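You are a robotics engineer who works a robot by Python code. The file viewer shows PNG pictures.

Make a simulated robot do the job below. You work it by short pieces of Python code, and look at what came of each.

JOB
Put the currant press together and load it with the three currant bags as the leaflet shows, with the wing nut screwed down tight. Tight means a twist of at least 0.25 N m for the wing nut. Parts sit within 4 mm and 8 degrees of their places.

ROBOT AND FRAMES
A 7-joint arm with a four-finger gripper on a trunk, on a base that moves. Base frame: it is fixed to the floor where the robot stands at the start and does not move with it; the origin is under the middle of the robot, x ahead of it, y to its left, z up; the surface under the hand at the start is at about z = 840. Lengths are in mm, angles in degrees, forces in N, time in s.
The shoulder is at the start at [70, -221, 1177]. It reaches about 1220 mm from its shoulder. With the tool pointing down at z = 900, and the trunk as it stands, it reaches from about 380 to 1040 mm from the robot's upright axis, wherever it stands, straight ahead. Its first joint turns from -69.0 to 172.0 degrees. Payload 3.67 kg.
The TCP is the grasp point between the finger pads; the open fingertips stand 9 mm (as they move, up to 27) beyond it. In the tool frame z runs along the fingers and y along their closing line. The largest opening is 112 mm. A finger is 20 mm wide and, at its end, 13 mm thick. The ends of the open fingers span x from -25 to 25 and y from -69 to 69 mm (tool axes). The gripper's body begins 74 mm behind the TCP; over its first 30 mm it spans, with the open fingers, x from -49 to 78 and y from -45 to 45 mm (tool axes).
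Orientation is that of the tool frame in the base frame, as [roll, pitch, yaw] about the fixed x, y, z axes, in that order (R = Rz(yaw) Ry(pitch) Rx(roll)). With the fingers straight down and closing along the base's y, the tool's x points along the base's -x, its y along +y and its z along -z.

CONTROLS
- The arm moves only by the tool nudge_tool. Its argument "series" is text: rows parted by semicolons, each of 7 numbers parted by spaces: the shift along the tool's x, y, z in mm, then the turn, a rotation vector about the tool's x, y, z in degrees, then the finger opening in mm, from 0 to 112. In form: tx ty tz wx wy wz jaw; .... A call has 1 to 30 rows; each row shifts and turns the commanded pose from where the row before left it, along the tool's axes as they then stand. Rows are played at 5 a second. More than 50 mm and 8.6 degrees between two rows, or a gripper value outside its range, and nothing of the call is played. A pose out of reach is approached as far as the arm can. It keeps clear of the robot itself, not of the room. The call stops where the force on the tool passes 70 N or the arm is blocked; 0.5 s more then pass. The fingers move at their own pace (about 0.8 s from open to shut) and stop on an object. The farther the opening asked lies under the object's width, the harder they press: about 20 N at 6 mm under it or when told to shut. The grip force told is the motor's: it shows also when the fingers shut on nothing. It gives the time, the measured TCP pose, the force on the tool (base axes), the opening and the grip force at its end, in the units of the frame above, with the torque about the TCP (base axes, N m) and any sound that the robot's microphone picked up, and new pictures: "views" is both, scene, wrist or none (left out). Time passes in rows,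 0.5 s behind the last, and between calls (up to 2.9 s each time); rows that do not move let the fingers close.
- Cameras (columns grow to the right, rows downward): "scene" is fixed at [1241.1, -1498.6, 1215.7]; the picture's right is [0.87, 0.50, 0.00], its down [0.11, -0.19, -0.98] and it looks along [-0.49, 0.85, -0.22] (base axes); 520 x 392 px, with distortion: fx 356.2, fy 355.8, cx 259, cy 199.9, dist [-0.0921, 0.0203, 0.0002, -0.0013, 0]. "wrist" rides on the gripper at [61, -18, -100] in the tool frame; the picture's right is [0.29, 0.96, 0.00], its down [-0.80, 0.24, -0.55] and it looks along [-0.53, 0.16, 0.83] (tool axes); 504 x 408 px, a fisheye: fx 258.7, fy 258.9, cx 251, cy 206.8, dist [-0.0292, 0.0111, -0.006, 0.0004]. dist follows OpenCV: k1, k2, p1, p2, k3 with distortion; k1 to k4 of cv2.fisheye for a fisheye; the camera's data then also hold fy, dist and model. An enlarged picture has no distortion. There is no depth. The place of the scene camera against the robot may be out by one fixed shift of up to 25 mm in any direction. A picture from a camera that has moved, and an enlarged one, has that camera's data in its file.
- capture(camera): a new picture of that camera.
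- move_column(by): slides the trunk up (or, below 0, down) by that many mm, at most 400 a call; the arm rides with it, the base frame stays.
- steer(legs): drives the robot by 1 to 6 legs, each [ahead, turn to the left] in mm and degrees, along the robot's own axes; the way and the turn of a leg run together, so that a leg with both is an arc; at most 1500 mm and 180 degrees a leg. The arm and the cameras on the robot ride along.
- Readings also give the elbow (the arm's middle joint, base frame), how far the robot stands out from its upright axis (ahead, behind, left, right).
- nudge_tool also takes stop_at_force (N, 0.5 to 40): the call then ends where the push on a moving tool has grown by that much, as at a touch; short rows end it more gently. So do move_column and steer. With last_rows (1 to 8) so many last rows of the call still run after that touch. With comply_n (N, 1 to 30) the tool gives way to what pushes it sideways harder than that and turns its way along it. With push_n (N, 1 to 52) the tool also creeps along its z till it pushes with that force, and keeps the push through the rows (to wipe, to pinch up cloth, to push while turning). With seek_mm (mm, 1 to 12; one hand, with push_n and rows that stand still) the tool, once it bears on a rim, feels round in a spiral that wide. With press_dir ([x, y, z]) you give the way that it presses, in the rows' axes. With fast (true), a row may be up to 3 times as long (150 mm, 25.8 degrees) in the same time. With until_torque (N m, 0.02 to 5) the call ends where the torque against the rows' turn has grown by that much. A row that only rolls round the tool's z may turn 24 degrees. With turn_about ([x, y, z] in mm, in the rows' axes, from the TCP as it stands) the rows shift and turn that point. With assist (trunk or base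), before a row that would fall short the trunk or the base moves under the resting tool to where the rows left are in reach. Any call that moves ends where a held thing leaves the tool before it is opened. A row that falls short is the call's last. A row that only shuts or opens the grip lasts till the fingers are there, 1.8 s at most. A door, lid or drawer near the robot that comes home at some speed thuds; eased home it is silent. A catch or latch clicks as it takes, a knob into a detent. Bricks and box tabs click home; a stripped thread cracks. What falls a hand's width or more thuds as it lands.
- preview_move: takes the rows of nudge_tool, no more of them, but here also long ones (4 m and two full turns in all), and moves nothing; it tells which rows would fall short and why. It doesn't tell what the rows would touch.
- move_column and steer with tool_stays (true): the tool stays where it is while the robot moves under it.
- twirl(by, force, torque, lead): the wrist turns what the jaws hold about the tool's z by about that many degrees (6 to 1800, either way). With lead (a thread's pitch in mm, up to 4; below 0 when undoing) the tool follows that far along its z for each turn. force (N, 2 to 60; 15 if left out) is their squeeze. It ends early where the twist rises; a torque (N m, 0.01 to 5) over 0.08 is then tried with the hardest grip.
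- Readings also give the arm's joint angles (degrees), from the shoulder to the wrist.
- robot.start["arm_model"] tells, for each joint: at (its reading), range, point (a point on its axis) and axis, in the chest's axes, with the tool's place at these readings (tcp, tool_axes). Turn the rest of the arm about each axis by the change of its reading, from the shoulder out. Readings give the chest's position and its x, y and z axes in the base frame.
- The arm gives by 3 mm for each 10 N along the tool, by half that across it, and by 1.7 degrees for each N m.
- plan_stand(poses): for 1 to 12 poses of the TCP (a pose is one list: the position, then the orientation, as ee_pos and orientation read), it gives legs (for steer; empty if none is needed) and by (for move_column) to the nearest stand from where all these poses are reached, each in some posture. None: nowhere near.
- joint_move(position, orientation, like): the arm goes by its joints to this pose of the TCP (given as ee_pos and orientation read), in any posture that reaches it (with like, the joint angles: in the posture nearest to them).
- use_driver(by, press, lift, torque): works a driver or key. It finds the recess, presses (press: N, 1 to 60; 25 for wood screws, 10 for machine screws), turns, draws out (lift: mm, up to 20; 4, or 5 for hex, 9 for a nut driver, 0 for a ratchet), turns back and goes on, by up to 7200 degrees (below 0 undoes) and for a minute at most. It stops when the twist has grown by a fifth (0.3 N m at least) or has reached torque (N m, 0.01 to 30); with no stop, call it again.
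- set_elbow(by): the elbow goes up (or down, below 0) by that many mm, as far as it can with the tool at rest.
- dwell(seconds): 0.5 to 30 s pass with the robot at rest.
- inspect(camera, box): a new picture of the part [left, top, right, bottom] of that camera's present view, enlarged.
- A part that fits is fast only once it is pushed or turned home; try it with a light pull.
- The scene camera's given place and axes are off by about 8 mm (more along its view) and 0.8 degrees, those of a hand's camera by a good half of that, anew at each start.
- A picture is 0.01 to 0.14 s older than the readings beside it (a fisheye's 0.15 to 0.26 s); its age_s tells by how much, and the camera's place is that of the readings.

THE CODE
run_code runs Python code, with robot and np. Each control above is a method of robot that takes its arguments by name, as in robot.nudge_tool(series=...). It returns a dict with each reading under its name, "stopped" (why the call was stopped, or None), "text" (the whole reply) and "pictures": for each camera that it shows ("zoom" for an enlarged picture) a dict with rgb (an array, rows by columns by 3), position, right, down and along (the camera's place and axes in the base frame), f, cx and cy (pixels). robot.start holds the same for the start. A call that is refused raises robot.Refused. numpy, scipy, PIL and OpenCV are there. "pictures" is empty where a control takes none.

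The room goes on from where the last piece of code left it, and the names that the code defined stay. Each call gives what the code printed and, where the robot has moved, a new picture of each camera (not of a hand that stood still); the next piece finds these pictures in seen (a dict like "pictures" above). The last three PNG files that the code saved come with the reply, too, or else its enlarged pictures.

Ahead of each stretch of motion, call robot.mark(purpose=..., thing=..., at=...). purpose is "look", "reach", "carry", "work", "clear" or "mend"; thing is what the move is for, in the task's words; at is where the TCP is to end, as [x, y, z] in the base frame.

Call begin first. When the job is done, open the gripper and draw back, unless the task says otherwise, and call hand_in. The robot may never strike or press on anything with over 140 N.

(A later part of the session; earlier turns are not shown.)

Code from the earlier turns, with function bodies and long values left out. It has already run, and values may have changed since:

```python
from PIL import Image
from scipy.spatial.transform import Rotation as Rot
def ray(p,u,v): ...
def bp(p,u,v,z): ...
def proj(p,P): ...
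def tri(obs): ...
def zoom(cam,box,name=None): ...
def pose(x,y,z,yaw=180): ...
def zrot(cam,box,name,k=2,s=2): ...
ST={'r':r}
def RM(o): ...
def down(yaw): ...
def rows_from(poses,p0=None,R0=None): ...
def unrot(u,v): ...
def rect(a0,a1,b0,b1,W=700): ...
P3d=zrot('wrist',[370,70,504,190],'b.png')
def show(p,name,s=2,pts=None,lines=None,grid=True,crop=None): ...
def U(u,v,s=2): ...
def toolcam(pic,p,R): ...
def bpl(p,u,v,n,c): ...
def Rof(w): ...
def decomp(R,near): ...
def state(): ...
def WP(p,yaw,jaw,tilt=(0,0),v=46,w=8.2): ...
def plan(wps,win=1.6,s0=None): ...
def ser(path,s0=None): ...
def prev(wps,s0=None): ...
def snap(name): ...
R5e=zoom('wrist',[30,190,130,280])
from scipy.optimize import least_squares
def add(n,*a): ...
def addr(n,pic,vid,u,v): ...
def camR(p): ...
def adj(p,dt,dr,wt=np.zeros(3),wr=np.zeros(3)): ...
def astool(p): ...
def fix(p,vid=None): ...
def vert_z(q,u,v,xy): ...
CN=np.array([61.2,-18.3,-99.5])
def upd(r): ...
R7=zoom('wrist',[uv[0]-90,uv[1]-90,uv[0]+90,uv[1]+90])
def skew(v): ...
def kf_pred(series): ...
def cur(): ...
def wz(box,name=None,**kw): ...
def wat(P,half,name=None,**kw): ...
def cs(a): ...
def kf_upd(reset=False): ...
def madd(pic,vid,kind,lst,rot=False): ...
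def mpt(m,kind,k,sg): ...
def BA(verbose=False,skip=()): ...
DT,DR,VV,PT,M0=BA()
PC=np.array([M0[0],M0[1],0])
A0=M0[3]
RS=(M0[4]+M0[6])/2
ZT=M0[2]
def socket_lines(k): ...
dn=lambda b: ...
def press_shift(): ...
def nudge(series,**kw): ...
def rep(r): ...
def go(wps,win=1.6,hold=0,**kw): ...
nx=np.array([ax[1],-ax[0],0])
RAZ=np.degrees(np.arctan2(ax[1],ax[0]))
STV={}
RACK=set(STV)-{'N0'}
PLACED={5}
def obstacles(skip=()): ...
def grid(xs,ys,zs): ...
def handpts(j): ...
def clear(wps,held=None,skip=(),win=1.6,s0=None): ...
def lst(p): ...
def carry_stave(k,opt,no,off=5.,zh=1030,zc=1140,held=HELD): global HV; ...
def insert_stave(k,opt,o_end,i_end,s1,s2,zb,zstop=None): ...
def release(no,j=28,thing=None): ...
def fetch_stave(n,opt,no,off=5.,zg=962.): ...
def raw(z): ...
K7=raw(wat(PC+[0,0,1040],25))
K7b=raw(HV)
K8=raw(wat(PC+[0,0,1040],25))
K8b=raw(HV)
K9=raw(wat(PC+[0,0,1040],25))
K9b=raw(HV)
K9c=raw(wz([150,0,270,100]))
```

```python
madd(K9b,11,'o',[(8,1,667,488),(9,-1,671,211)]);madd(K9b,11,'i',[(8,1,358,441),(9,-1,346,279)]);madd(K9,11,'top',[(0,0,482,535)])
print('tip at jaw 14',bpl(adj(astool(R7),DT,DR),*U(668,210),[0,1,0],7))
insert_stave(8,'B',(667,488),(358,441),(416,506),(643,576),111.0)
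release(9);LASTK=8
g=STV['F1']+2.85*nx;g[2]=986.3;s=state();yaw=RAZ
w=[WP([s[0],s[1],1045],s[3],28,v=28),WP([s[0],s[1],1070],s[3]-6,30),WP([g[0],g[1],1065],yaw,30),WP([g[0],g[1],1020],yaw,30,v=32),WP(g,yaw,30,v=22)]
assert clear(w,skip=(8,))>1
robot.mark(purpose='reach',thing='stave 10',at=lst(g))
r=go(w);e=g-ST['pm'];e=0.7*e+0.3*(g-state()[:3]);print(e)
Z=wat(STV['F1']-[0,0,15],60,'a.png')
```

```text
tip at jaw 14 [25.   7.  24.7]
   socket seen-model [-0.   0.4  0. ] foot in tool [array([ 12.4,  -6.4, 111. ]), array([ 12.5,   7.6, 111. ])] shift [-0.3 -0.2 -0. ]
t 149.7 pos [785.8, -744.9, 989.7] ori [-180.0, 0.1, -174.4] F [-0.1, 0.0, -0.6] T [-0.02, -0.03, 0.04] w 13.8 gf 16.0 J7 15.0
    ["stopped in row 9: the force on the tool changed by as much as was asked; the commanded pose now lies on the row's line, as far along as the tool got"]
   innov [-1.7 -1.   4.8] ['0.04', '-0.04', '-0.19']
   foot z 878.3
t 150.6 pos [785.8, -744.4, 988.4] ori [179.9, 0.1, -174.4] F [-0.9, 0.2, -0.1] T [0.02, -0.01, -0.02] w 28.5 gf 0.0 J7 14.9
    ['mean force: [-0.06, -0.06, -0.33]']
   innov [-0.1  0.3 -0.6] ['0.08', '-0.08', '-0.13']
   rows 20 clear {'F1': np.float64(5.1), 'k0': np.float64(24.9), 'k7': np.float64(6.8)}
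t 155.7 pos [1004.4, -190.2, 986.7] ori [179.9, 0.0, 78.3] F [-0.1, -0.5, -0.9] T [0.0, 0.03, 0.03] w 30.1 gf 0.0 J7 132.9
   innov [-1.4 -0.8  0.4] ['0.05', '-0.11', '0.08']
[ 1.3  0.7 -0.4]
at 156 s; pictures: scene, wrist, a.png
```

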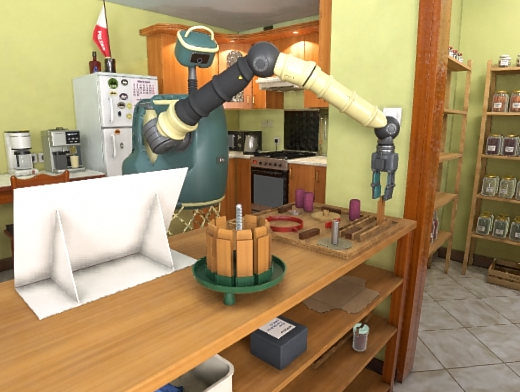

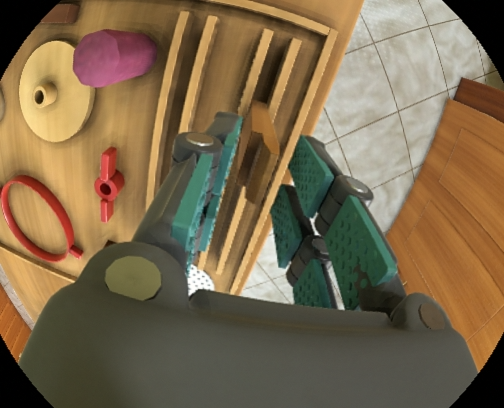

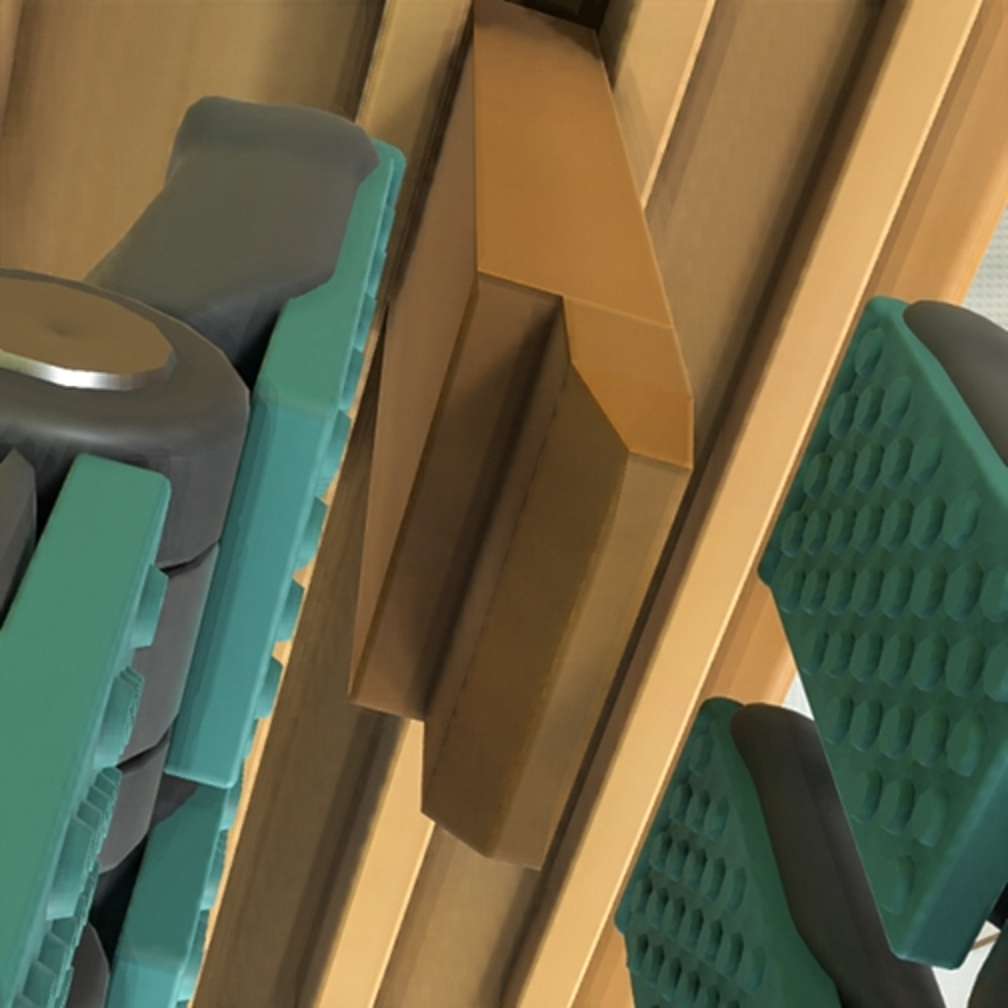

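```python
qt=adj(astool(Z),DT,DR)
print('tip',bpl(qt,*U(872,299),[0,1,0],15),bpl(qt,*U(704,701),[0,1,0],15))
for z in (30,32,34): a,b=bp(qt,*U(478,272),z),bp(qt,*U(350,699),z);print(z,a,b,np.linalg.norm(a-b))
s=state();t=s[:3]+e+[0,0,-1.0]
r=go([WP(t,yaw,14,v=5),WP(t,yaw,0)],win=0.5,hold=2);assert 4<r['grip_width']<11
RACK.discard('F1');zb=ST['pm'][2]-851.2;print(zb)
a=A0+36*9;yaw=a-90-360;h=PC+66.8*cs(a);h[2]=918+zb;s=state()
held=grid([-16.7,0,16.7],[-9.85,4.15],zb-np.array([0,25,50,75,100]))
w=[WP([s[0],s[1],s[2]+35],s[3],0,v=16),WP([s[0],s[1],1160],s[3]-4,0,v=40),WP([h[0],h[1],1165],yaw,0,v=42),WP([h[0],h[1],1100],yaw,0,v=26),WP(h,yaw,0,v=20)]
assert clear(w,held=held)>3
robot.mark(purpose='carry',thing='stave 10',at=lst([h[0],h[1],1025]))
r=go(w)
HV=wat(PC+RS*cs(a)+12*cs(yaw)+[0,0,900],32,'a.png',lines=socket_lines(9))
SH3=zoom('scene',[200,190,280,280]);show(SH3,'b.png')
```

```text
tip [25.2 15.  24.6] [-4.8 15.  25.2]
30 [18.2 -8.5 30. ] [-14.4  -8.5  30. ] 32.59632937492202
32 [17.6 -8.3 32. ] [-15.5  -8.3  32. ] 33.102222089533
34 [17.1 -8.1 34. ] [-16.5  -8.1  34. ] 33.60811480414399
t 156.4 pos [1006.2, -190.0, 985.8] ori [179.9, 0.0, 78.3] F [-0.2, -1.0, 1.9] T [0.02, 0.0, 0.01] w 8.3 gf 20.3 J7 132.7
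    ['mean force: [-0.12, -0.13, 1.59]']
   innov [ 0.1 -0.7  0.6] ['0.05', '-0.12', '0.07']
134.69096346819651
   rows 27 clear {'k0': np.float64(7.0), 'k8': np.float64(6.8)}
t 162.3 pos [752.8, -763.1, 1050.1] ori [-179.8, 0.2, 42.1] F [-0.8, 0.0, 0.3] T [-0.01, -0.01, -0.05] w 8.3 gf 19.3 J7 138.9
   innov [-1.6  0.6 -2.1] ['0.00', '0.23', '0.31']
at 162 s; pictures: scene, wrist, a.png, b.png
```

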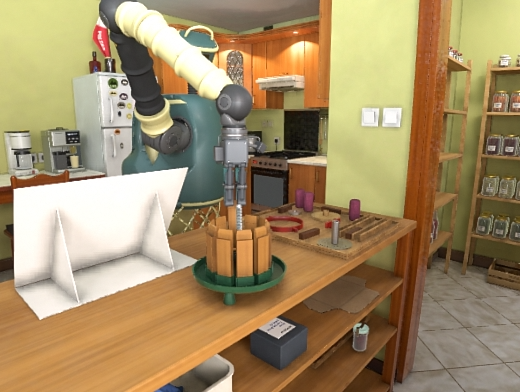

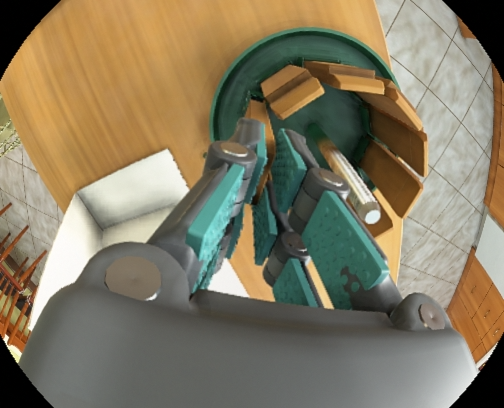

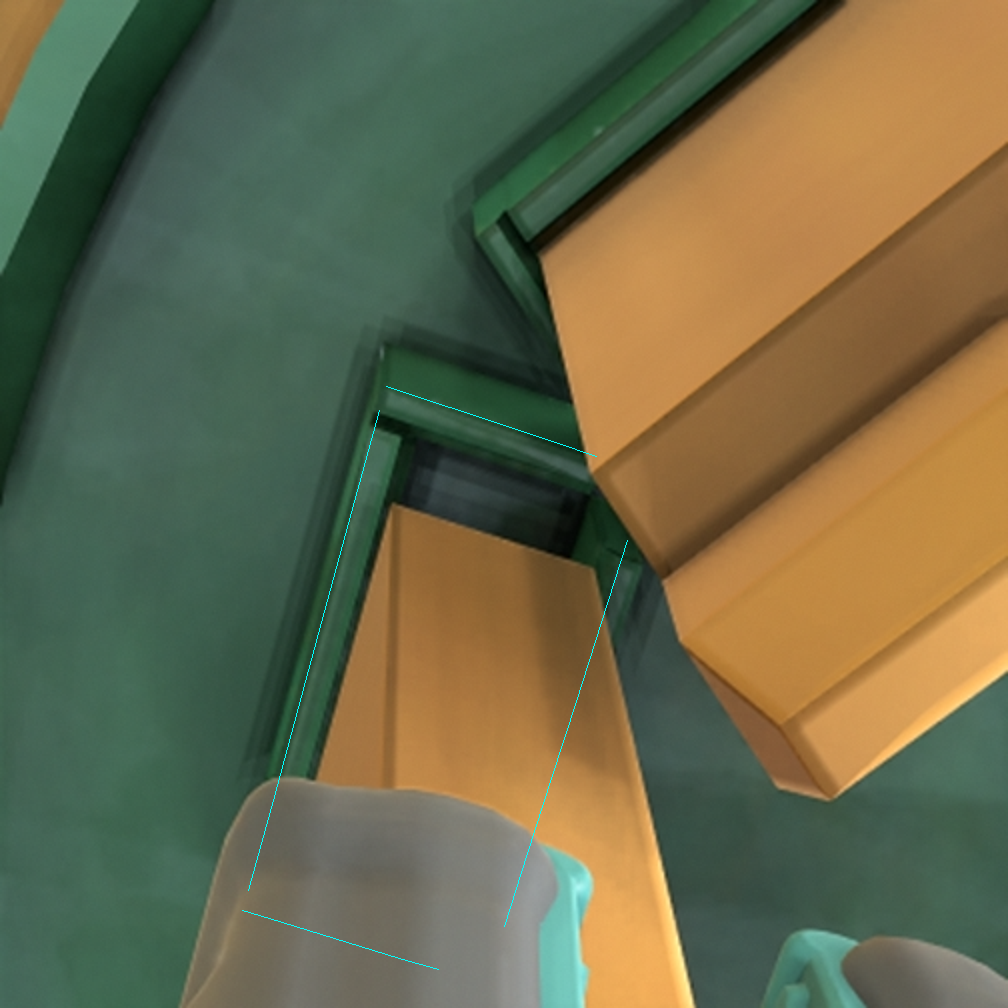

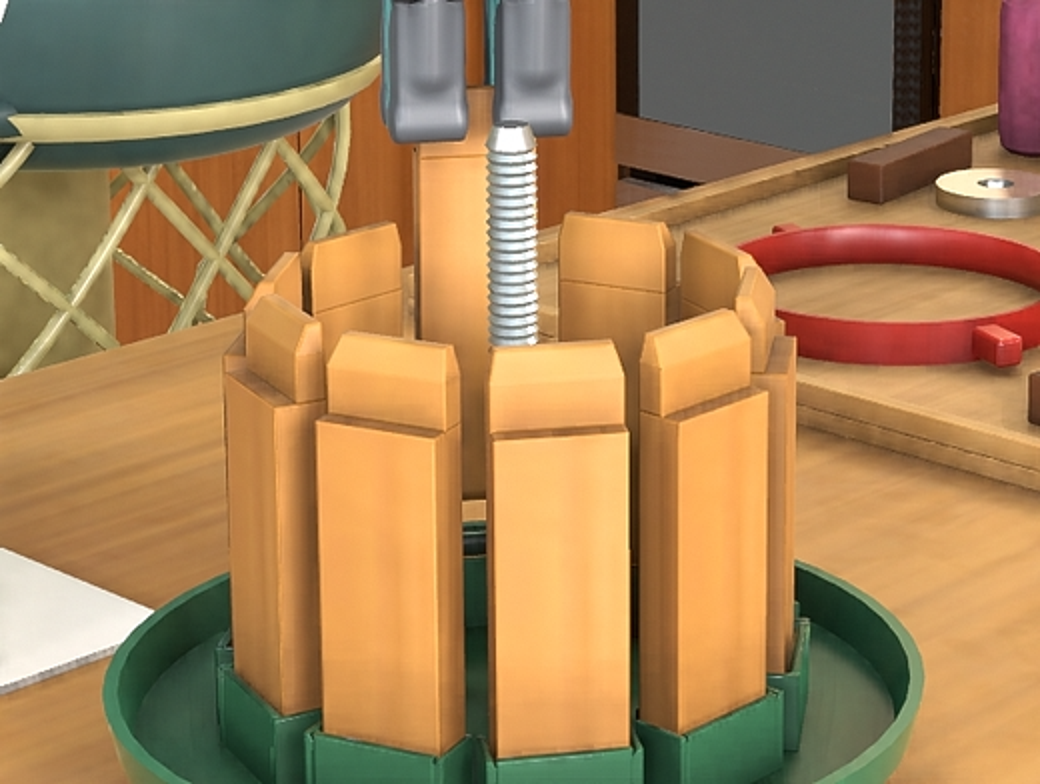

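```python
k=9;sg=-1;q=fix(HV);r_,t_=cs(a),cs(a+90)
d=np.mean([bp(q,*U(377,426),ZT)-mpt(M0,'o',k,sg),bp(q,*U(626,562),ZT)-mpt(M0,'i',k,sg)],0)
qt=adj(astool(HV),DT,DR);bt=[bp(qt,*U(*s),zb) for s in ((393,504),(595,568))];b=np.mean(bt,0)@HV['tR'].T+HV['tp']
e=(PC+RS*r_+sg*16.7*t_+d-b)*[1,1,0];print(d,bt,e)
K10=raw(wat(PC+[0,0,1040],25));K10b=raw(HV);madd(K10b,12,'o',[(9,-1,377,426),(8,1,507,211)]);madd(K10b,12,'i',[(9,-1,626,562)])
s=state();t=s[:3]+e;dz=ST['pm'][2]-1024.3
r=go([WP([t[0],t[1],s[2]-12],s[3],0,v=6),WP([t[0],t[1],s[2]-dz],s[3],0,v=4)],win=0.6,stop_at_force=4)
HV2=wat(PC+RS*cs(a)+12*cs(yaw)+[0,0,900],32)
SH4=zoom('scene',[200,190,280,280])
Image.fromarray(np.hstack([HV2['rgb'],K10['rgb']])).save('a.png');show(SH4,'b.png')
```

```text
[-0.7 -1.   0. ] [array([ 16.5,  -9.2, 134.7]), array([ 16.5,   4.7, 134.7])] [ 0.9 -0.9 -0. ]
t 164.3 pos [754.6, -763.0, 1027.0] ori [-179.8, 0.3, 41.6] F [-0.8, -0.8, -0.5] T [-0.04, 0.06, -0.02] w 8.3 gf 20.5 J7 139.8
    ["stopped in row 6: the force on the tool changed by as much as was asked; the commanded pose now lies on the row's line, as far along as the tool got"]
   innov [ 0.9 -0.1  2.2] ['-0.05', '0.38', '-0.14']
at 164 s; pictures: scene, wrist, a.png, b.png
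```

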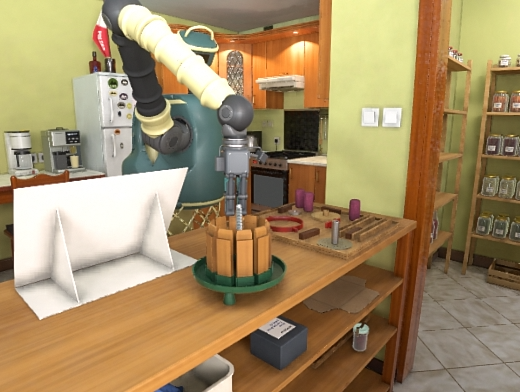

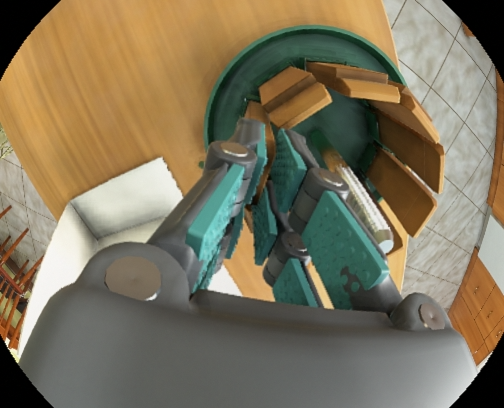

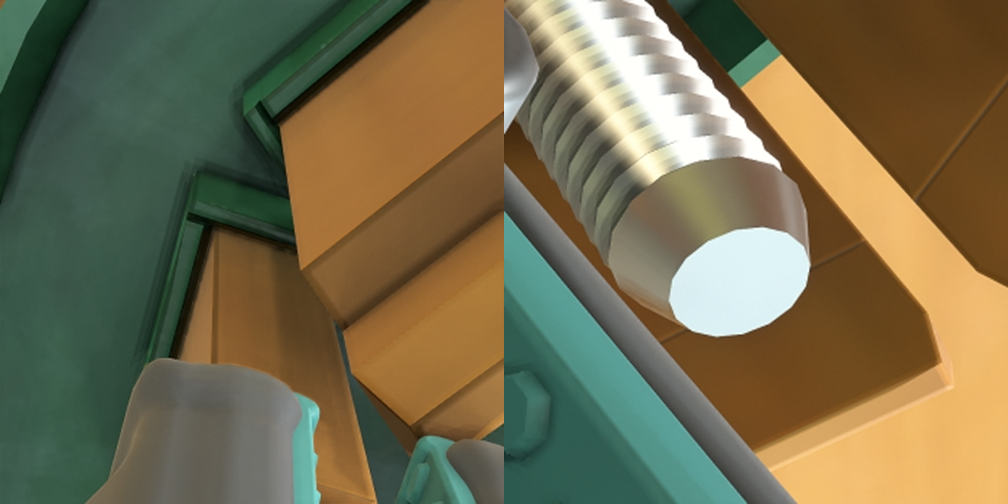

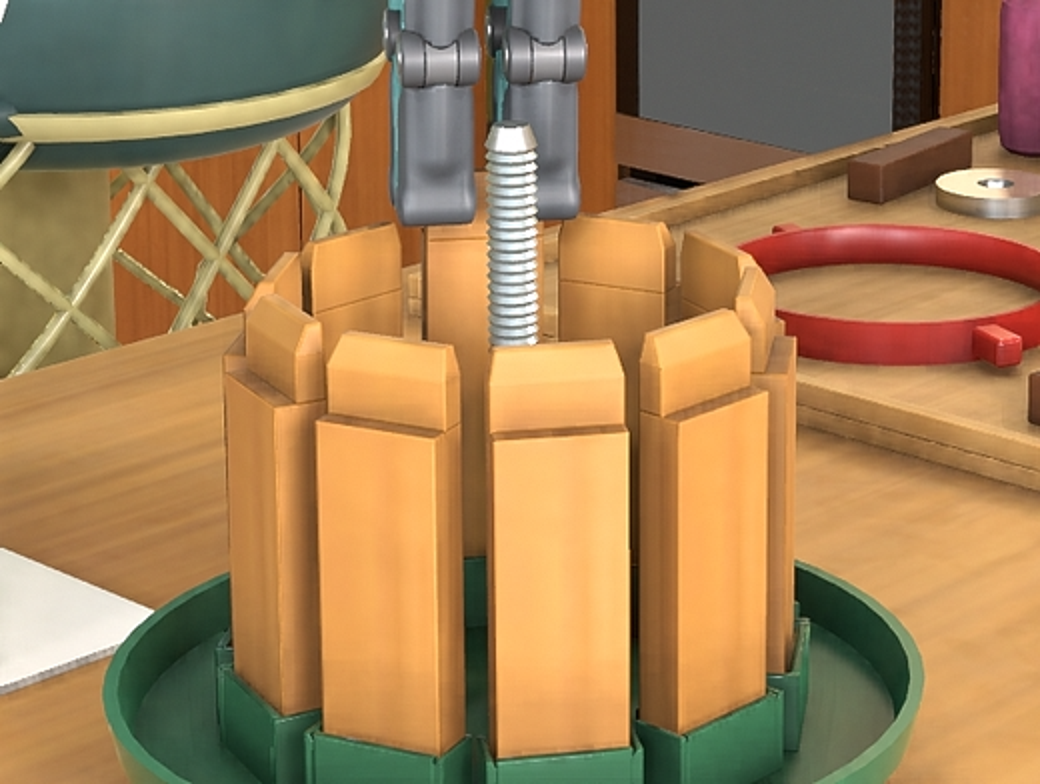

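```python
madd(K10,12,'top',[(0,0,470,562)])
release(10,j=14)
SH4=zoom('scene',[200,190,280,280]);show(SH4,'b.png')
```

```text
t 165.0 pos [754.7, -763.2, 1027.1] ori [180.0, -0.2, 41.7] F [0.5, 0.0, 1.2] T [0.01, -0.01, -0.01] w 13.6 gf 0.0 J7 139.7
    ['mean force: [-0.33, -0.13, 1.44]']
   innov [ 0.2 -0.3 -0.2] ['0.14', '-0.09', '-0.06']
at 165 s; pictures: scene, wrist, b.png
```

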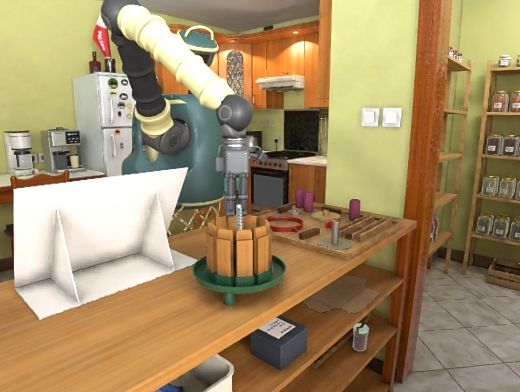

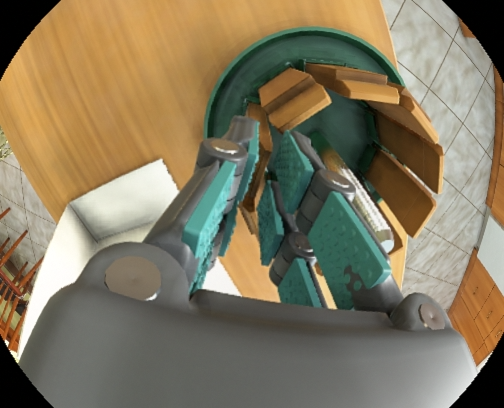

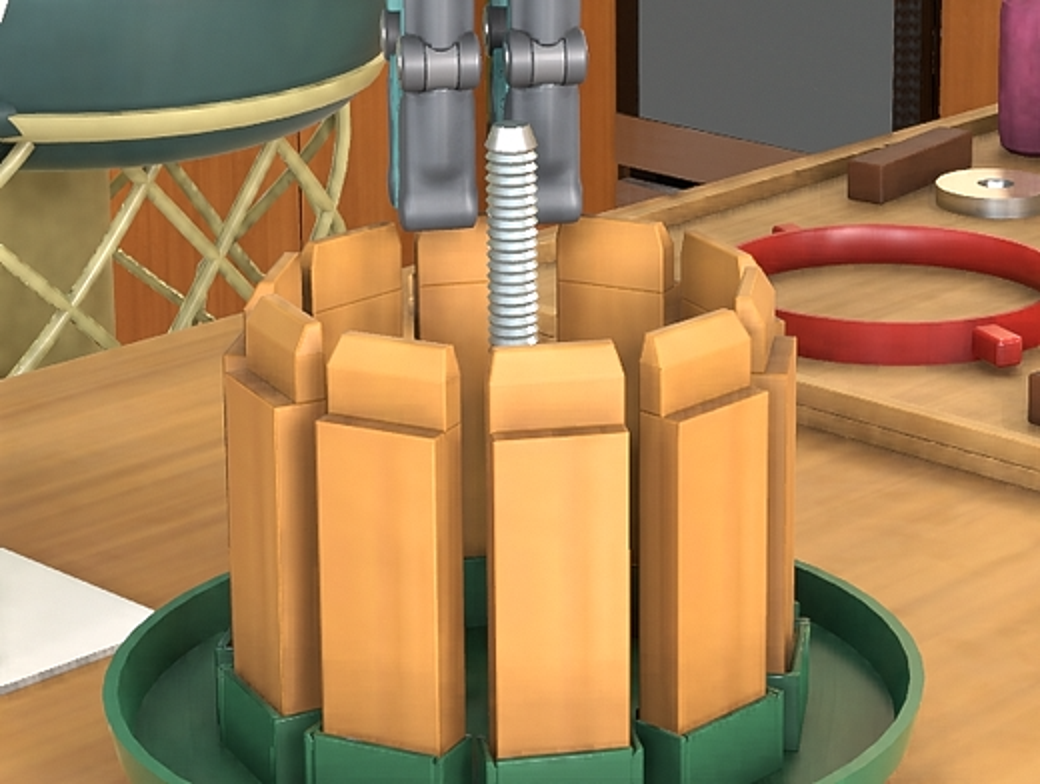

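```python
PLACED.add(9)
DT,DR,VV,PT,M0=BA()
PC=np.array([M0[0],M0[1],0]);A0=M0[3];RS=(M0[4]+M0[6])/2;ZT=M0[2];ZF=M0[11]
SHo=zoom('scene',[256,205,312,242])
def side(ps,name,s=1):
    ims=[np.array(Image.fromarray(p['rgb'])) for p in ps];h=max(i.shape[0] for i in ims)
    Image.fromarray(np.hstack([np.pad(i,((0,h-i.shape[0]),(0,0),(0,0))) for i in ims])).save(name)
show(SHo,'a.png');show(R5e,'b.png')
```

```text
cost 75.67264423849772 234 dt [-3.    3.86  3.95] tool [-6.04 -1.31  1.14] dr [ 0.1  -0.14  0.18] fg [24.73  5.17 55.88  8.19] sd [0.3  0.52 0.87 0.05 0.08 0.08]
model [ 797.58 -813.2   896.18  167.68   59.7    14.37   79.43   17.37   63.7    19.   1040.65  873.98] 
 sd [0.32 0.33 1.14 0.1  0.18 0.07 0.24 0.07 0.23 0.15 0.96 1.31]
0 [ 1.5  -1.37 -0.06 -0.01  0.    0.01]
10 [ 0.59  0.13 -0.61 -0.02  0.05  0.03]
11 [-0.7  -0.42 -0.26 -0.    0.02 -0.01]
12 [ 0.04  0.19 -0.49  0.01  0.01  0.01]
3 [-1.77  2.29  1.1   0.03 -0.14 -0.04]
4 [-0.36 -0.34  0.25  0.    0.01 -0.01]
5 [ 0.03 -0.26 -0.72  0.01 -0.01 -0.02]
6 [ 0.28  0.16  0.18 -0.02 -0.    0.02]
8 [-0.75  0.09  0.25  0.03  0.02 -0.02]
9 [0.89 0.41 0.34 0.06 0.01 0.04]
s [-8.86 17.36 12.3   0.13 -0.11 -0.2 ]
  res N0sm 0 [ 2.72 -2.08]
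  res i2 8 [-1.14  3.73]
  res i1 8 [-1.76  2.92]
  res s-3 8 [-3.38 -0.47]
  res base0 8 [-4.74 -3.69]
[ 942.58 -104.41  953.02] [ 645.85 -149.78  858.57]
at 165 s; pictures: a.png, b.png
```

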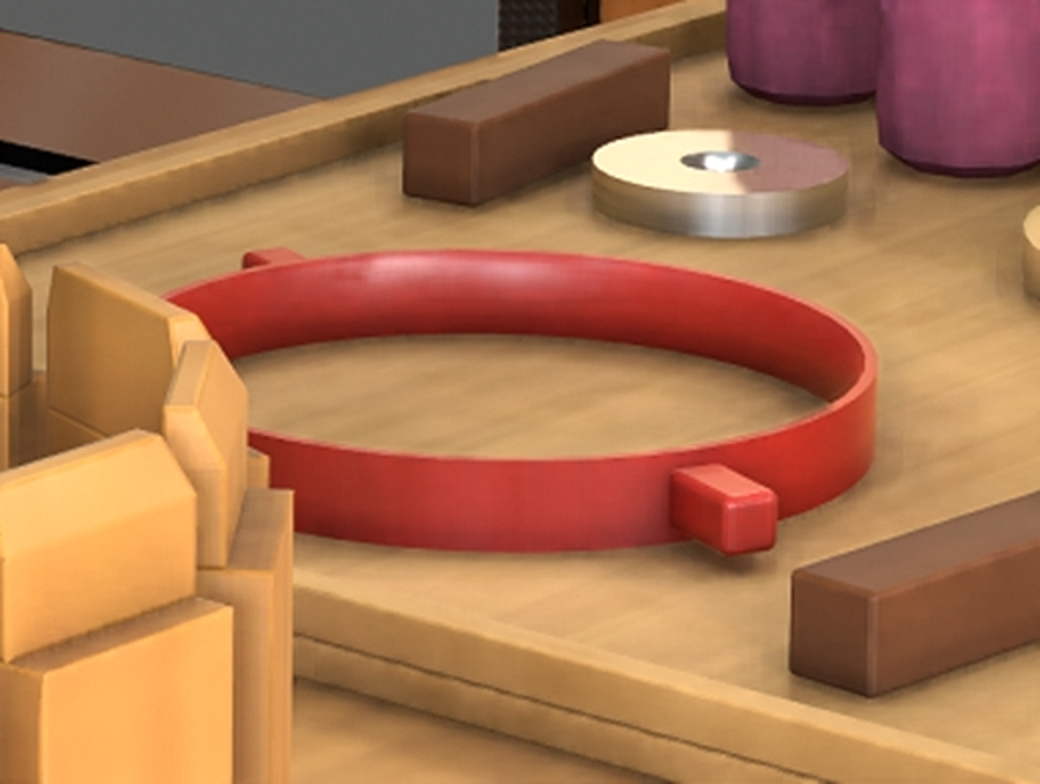

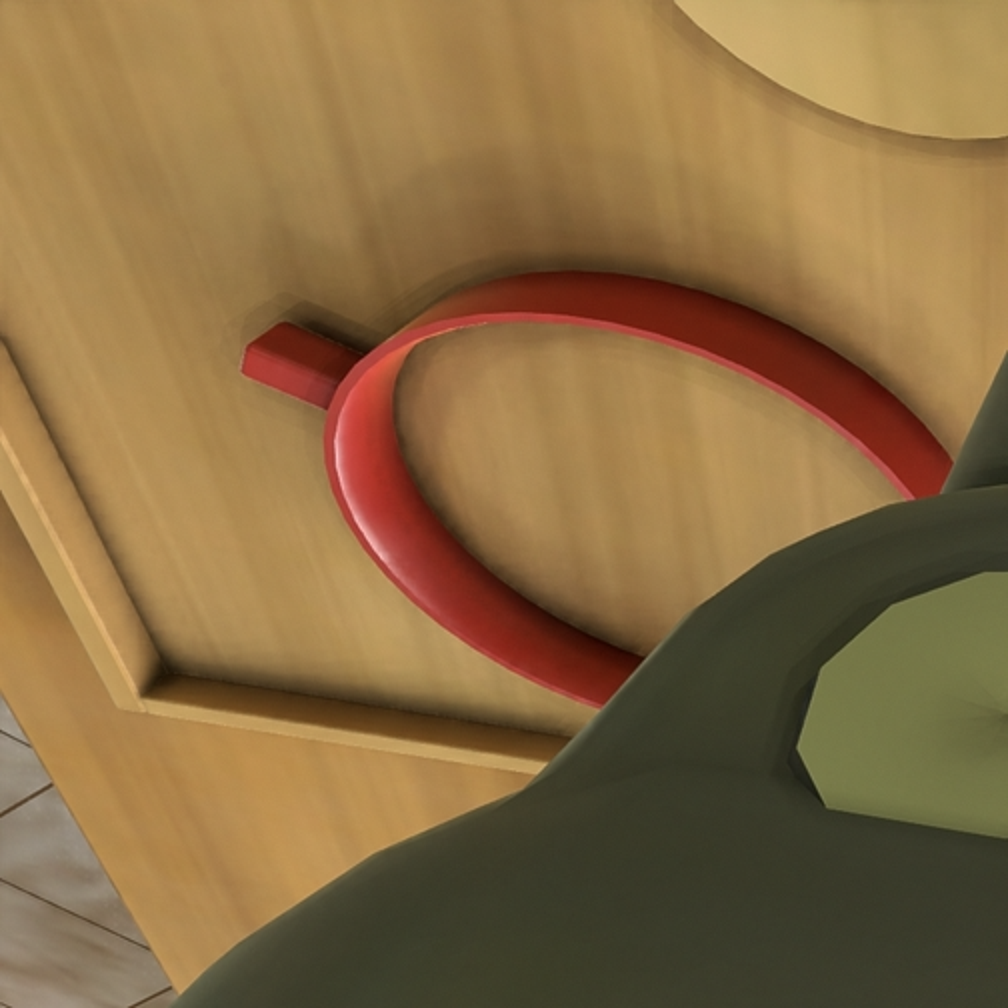

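```python
def circ(c,r,z,n=73,a0=0,a1=360): return [np.array([c[0],c[1],z])+r*cs(a) for a in np.linspace(a0,a1,n)]
q5,qs,q3=fix(R5e,5),fix(SHo,'s'),fix(P3d,3)
top=[(q5,U(*p)) for p in [(325,440),(345,524),(420,615),(520,677),(600,707)]]+[(qs,U(*p)) for p in [(300,259),(460,250),(650,263),(800,302)]]+[(q3,unrot(*p)) for p in [(127,690),(200,568),(320,436),(500,335)]]
bot=[(q5,U(*p)) for p in [(570,271),(700,289),(820,343),(900,404)]]+[(qs,U(*p)) for p in [(300,534),(500,551),(640,545),(830,503)]]+[(q3,unrot(*p)) for p in [(300,722),(430,627),(540,505)]]
def f(x): return [np.hypot(*(bp(q,*uv,x[3])[:2]-x[:2]))-x[2] for q,uv in top]+[np.hypot(*(bp(q,*uv,x[4])[:2]-x[:2]))-x[2] for q,uv in bot]
s=least_squares(f,[675,-335,77,868,851]);print(s.x,np.round(s.fun,1));HC=s.x[:2];HR=s.x[2];hz1,hz0=s.x[3:]
for q,uv in [(q5,U(245,348)),(q5,U(241,374)),(qs,U(724,503)),(qs,U(776,496)),(q3,unrot(43,832)),(q3,unrot(577,306)),(q3,unrot(592,314))]:
    P=bp(q,*uv,hz1-3);d=P[:2]-HC;print(P,round(np.hypot(*d),1),round(np.degrees(np.arctan2(d[1],d[0])),1))
P=bp(qs,*U(724,503),hz1-3);print(vert_z(qs,*U(724,555),P[:2]))
for uv in [(174,405)]: pass
print('blockC',[bp(qs,*U(*p),870) for p in [(793,574),(873,594)]],vert_z(qs,*U(873,696),bp(qs,*U(873,594),870)[:2]))
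```

```text
[ 679.6 -338.9   74.8  866.8  847.9] [ 0.3  1.2  2.5  1.4 -0.3  0.5 -0.6 -0.2 -0.4  2.  -4.5 -2.4  0.4  0.9  1.6  1.1  0.6  0.1 -0.8 -0.6  2.2 -0.8 -3.1 -1. ]
[ 603.4 -280.   863.8] 96.3 142.3
[ 598.4 -288.2  863.8] 95.7 148.0
[ 759.3 -402.   863.8] 101.7 -38.4
[ 765.9 -393.1  863.8] 101.9 -32.1
[ 600.7 -281.3  863.8] 97.7 143.8
[ 761.2 -389.8  863.8] 96.2 -32.0
[ 751.4 -402.5  863.8] 95.9 -41.5
[ 759.6 -401.9  853.7]
blockC [array([ 795.1, -452.7,  870. ]), array([ 811.7, -456.1,  870. ])] [ 812.2 -455.9  851.3]
at 165 s; pictures: none, as the robot has not moved
```

```python
HC=np.array([680.,-339.,0]);HA=145.
g=HC+103.5*cs(HA);s=state()
w=[WP([s[0],s[1],1050],s[3],20,v=22),WP([s[0]-8,s[1]+40,1075],s[3]+10,26),WP([g[0]+10,g[1]-30,990],HA-6,30),WP([g[0],g[1],925],HA,30)]
clear(w,skip=(9,8,0));prev(w+[WP([g[0],g[1],878],HA,30)])
robot.mark(purpose='reach',thing='hoop',at=lst([g[0],g[1],879]))
r=go(w)
HH=wat(HC+85*cs(HA)+[0,0,862],60,'a.png',lines=[circ(HC,75,867)])
HH2=wz([0,100,504,330]);SH5=zoom('scene',[200,190,280,280]);side([HH2,SH5],'b.png')
```

```text
rows 16 clear {}
every row is in reach
t 168.7 pos [595.0, -279.4, 925.8] ori [-179.9, -0.2, 144.7] F [-1.0, 0.3, 0.4] T [0.0, -0.03, -0.01] w 29.6 gf 0.0 J7 114.5
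   innov [ 0.4 -0.1  0.3] ['-0.01', '0.21', '-0.34']
at 169 s; pictures: scene, wrist, a.png, b.png
```

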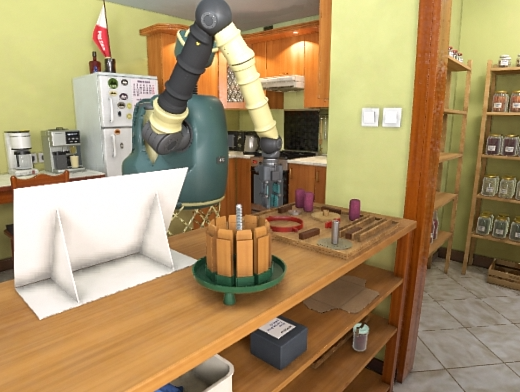

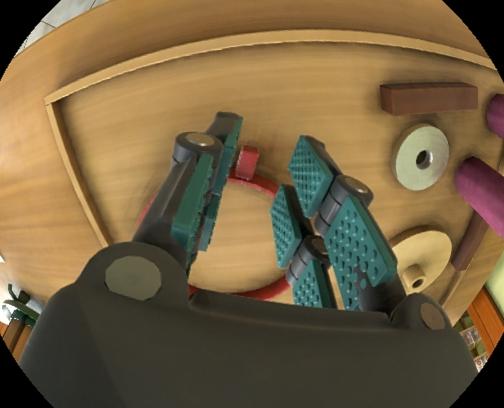

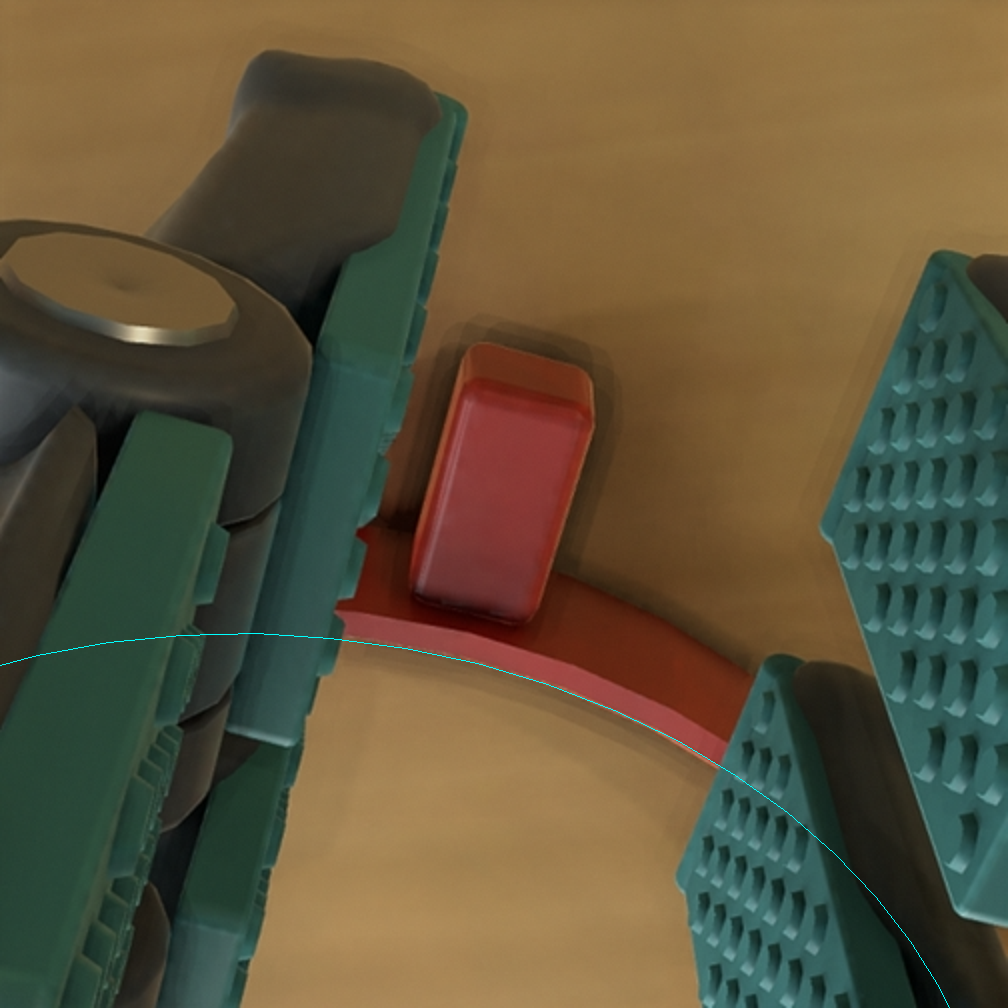

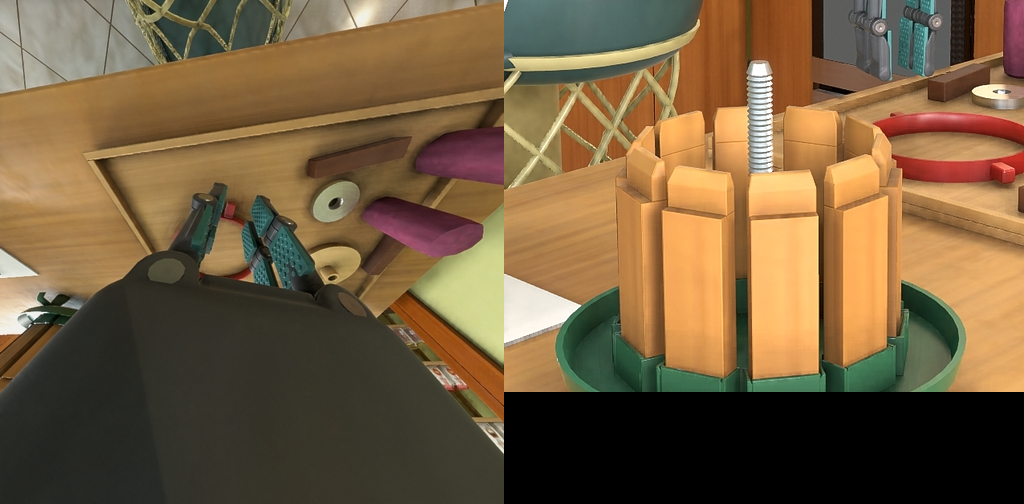

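```python
HH3=wz([185,235,305,310]);HH4=wz([125,185,175,240]);side([HH3,HH4],'a.png')
V13=dict(block=raw(wz([370,70,490,125])),washer=raw(wz([385,115,460,200])),bags=raw(wz([440,85,504,245])),plate=raw(wz([385,200,495,305])))
q=fix(HH)
for z in (864,866,868):
    L=[bp(q,*U(*p),z) for p in [(462,385),(594,418),(412,592),(533,626)]];d=(L[0]+L[1]-L[2]-L[3])/2
    print(z,np.mean(L,0),np.linalg.norm(L[0]-L[1]),np.linalg.norm(d),np.degrees(np.arctan2(d[1],d[0])))
```

```text
864 [ 606.4 -289.7  864. ] 11.352951166916352 19.881351359346272 146.87202759736547
866 [ 605.6 -289.4  866. ] 11.210875687567603 19.632547988050874 146.87202759736564
868 [ 604.8 -289.1  868. ] 11.068800208218741 19.38374461675544 146.87202759736564
at 169 s; pictures: a.png
```

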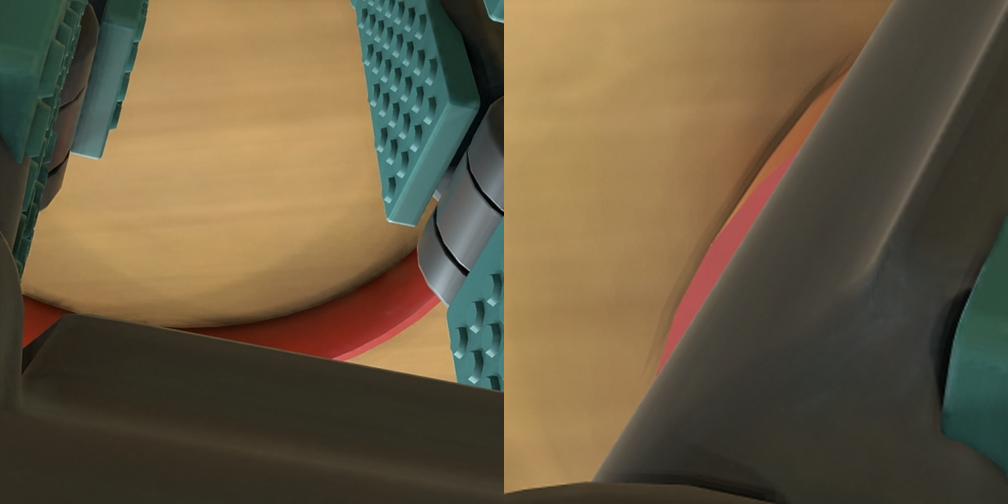

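```python
q,q3_,q4_=fix(HH),fix(HH3),fix(HH4)
top2=[(q,U(*p)) for p in [(345,612),(470,633),(570,663),(725,742)]]+[(q3_,p) for p in [(345,361),(400,335),(440,303)]]+[(q4_,(p[0]-504,p[1])) for p in [(715,243),(683,303),(660,365)]]
bot2=[(q,U(*p)) for p in [(560,574),(670,625),(750,677)]]
inb=[(q3_,p) for p in [(25,297),(210,328),(300,311),(380,276),(415,250)]]
int_=[(q,U(*p)) for p in [(345,637),(720,765),(540,680)]]
def f(x):
    rr=lambda L,z,r:[np.hypot(*(bp(q,*uv,z)[:2]-x[:2]))-r for q,uv in L]
    return rr(top2,x[3],x[2])+rr(bot2,x[4],x[2])+rr(inb,x[4],x[5])+rr(int_,x[3],x[6])+[0.3*v for v in rr(top[:5],x[3],x[2])+rr(bot[:4],x[4],x[2])]+[(x[4]-850.5)/2]
s=least_squares(f,[680,-339,77,868,851,74,74]);print(s.x,np.round(s.fun,1));HC=np.array([*s.x[:2],0]);HR=s.x[2];hz1,hz0=s.x[3:5]
L=[bp(q,*U(*p),hz1-2) for p in [(462,385),(594,418),(412,592),(533,626)]]
for P in L+[np.mean(L,0)]: d=P-HC;print(round(np.hypot(*d[:2]),1),round(np.degrees(np.arctan2(d[1],d[0])),1))
```

```text
[ 678.7 -338.3   75.9  866.3  849.    72.9   73.5] [ 0.   0.1  0.1 -0.3 -0.3  0.3 -0.1 -0.  -0.1 -0.   0.1 -0.  -0.2  0.2  0.  -0.4  0.1  0.2  0.  -0.  -0.  -0.4 -0.1  0.5  0.3 -0.1 -0.   0.4  0.4  0.3 -0.7]
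97.3 149.5
97.4 142.9
77.8 150.1
77.3 141.9
87.3 146.1
at 169 s; pictures: none, as the robot has not moved
```

```python
HA=146.2;g=HC+103.0*cs(HA);g[2]=878
r=go([WP([g[0],g[1],900],HA,26,v=18),WP(g,HA,24,v=12)],win=1.0)
e=g-ST['pm'];e=0.7*e+0.3*(g-state()[:3]);print(e,r['wrist_force'])
assert np.linalg.norm(e)<4 and abs(r['wrist_force'][2])<4
s=state();r=go([WP(s[:3]+e,HA,14,v=5),WP(s[:3]+e,HA,1)],win=0.5,hold=2)
HG=wat(HC+85*cs(HA)+[0,0,862],70,'a.png')
print('centre in tool',ST['Rm'].T@(HC+[0,0,hz0]-ST['pm']))
```

```text
t 170.1 pos [596.0, -280.6, 877.8] ori [-179.9, -0.3, 146.1] F [-0.2, 0.4, 0.7] T [0.01, 0.0, 0.01] w 23.9 gf 0.0 J7 119.3
   innov [ 1.7  0.9 -0.1] ['0.08', '0.35', '-0.10']
[-1.4 -0.8  0.1] [-0.2, 0.4, 0.7]
t 170.9 pos [591.9, -281.1, 878.1] ori [179.9, 0.2, 146.1] F [0.0, 0.4, -0.2] T [-0.05, -0.07, -0.04] w 12.1 gf 19.9 J7 120.9
    ['mean force: [-0.47, 0.55, 0.98]']
   innov [-1.2 -0.5 -0.6] ['0.04', '-0.14', '-0.12']
centre in tool [-104.     1.9   28.6]
at 171 s; pictures: scene, wrist, a.png
```

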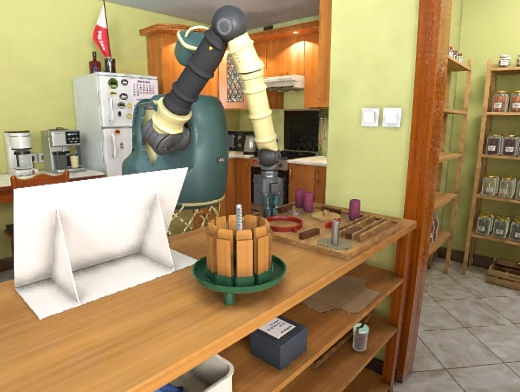

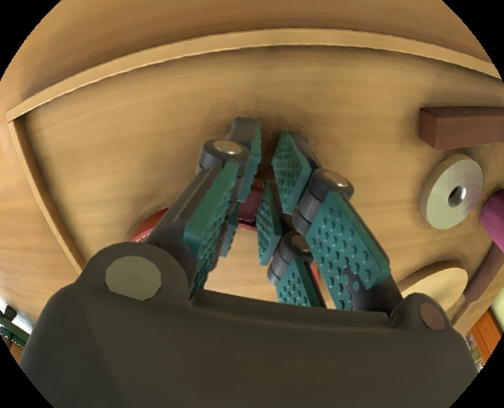

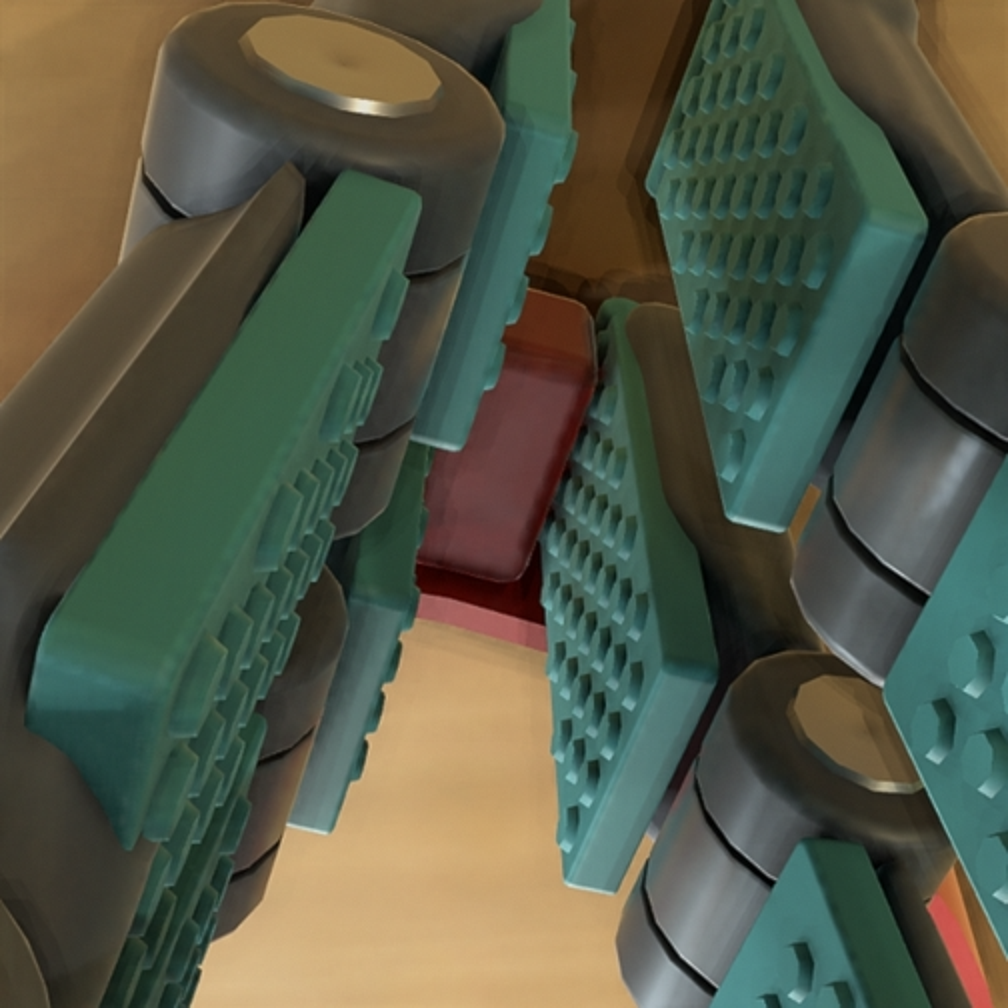

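```python
s=state();h=PC+104*cs(A0-90)
robot.mark(purpose='carry',thing='hoop',at=lst([h[0],h[1],1008]))
r=go([WP(s[:3]+[0,0,12],HA,1,v=8),WP(s[:3]+[0,0,50],HA,1,v=20)],hold=2)
def hoop_lines(p,R,c=(-104,0,28.6),pitch=0,r=75.9):
    piv=np.array([-15,0,20.]);Rp=Rot.from_rotvec([0,pitch,0],degrees=True).as_matrix();out=[]
    for dz in (0,-17.3):
        P=np.array(circ(c,r,c[2]+dz));out.append(((P-piv)@Rp.T+piv)@R.T+p)
    return out
Sx=zoom('scene',[256,195,312,237]);show(fix(Sx,'s'),'a.png',lines=hoop_lines(ST['pm'],ST['Rm']))
```

```text
t 172.3 pos [592.7, -281.8, 927.7] ori [179.9, -0.1, 146.1] F [0.1, -0.1, -2.9] T [0.05, 0.08, 0.0] w 12.1 gf 19.6 J7 113.8
    ['mean force: [-0.22, -0.28, -2.04]']
   innov [ 0.6 -0.5 -0.7] ['0.17', '0.07', '-0.09']
at 172 s; pictures: scene, wrist, a.png
```

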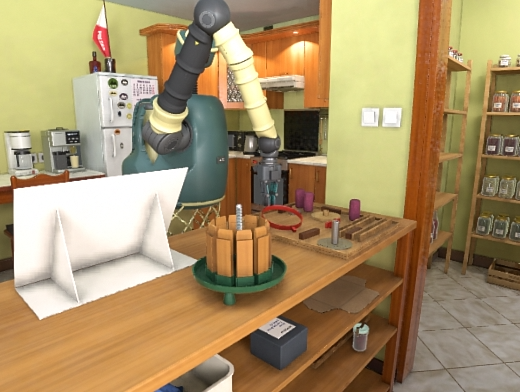

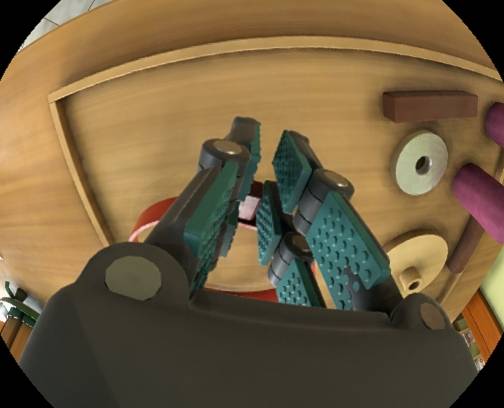

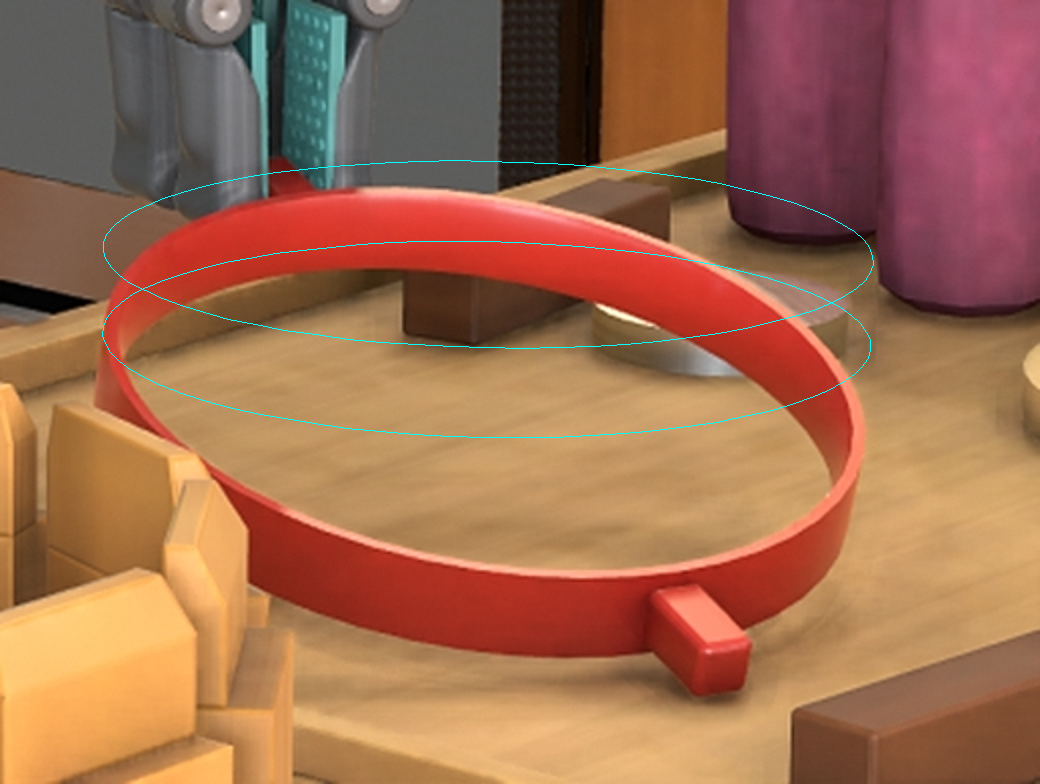

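```python
r=robot.dwell(seconds=1.5);upd(r);rep(r)
qs=fix(Sx,'s')
for pit in (-16,16):
    L=hoop_lines(ST['pm'],ST['Rm'],pitch=pit);print(pit,L[1][:,2].min())
show(qs,'a.png',lines=hoop_lines(ST['pm'],ST['Rm'],pitch=16))
HG2=wat(ST['pm']-19*cs(HA)-[0,0,16],50,'b.png')
```

```text
t 173.8 pos [592.7, -282.0, 927.6] ori [179.9, -0.1, 146.1] F [0.3, -0.2, -1.8] T [0.05, 0.07, 0.01] w 12.1 gf 19.7 J7 113.9
    ['mean force: [-0.25, 0.23, -1.5]']
-16 919.0223098500954
16 869.5703915732888
at 174 s; pictures: scene, wrist, a.png, b.png
```

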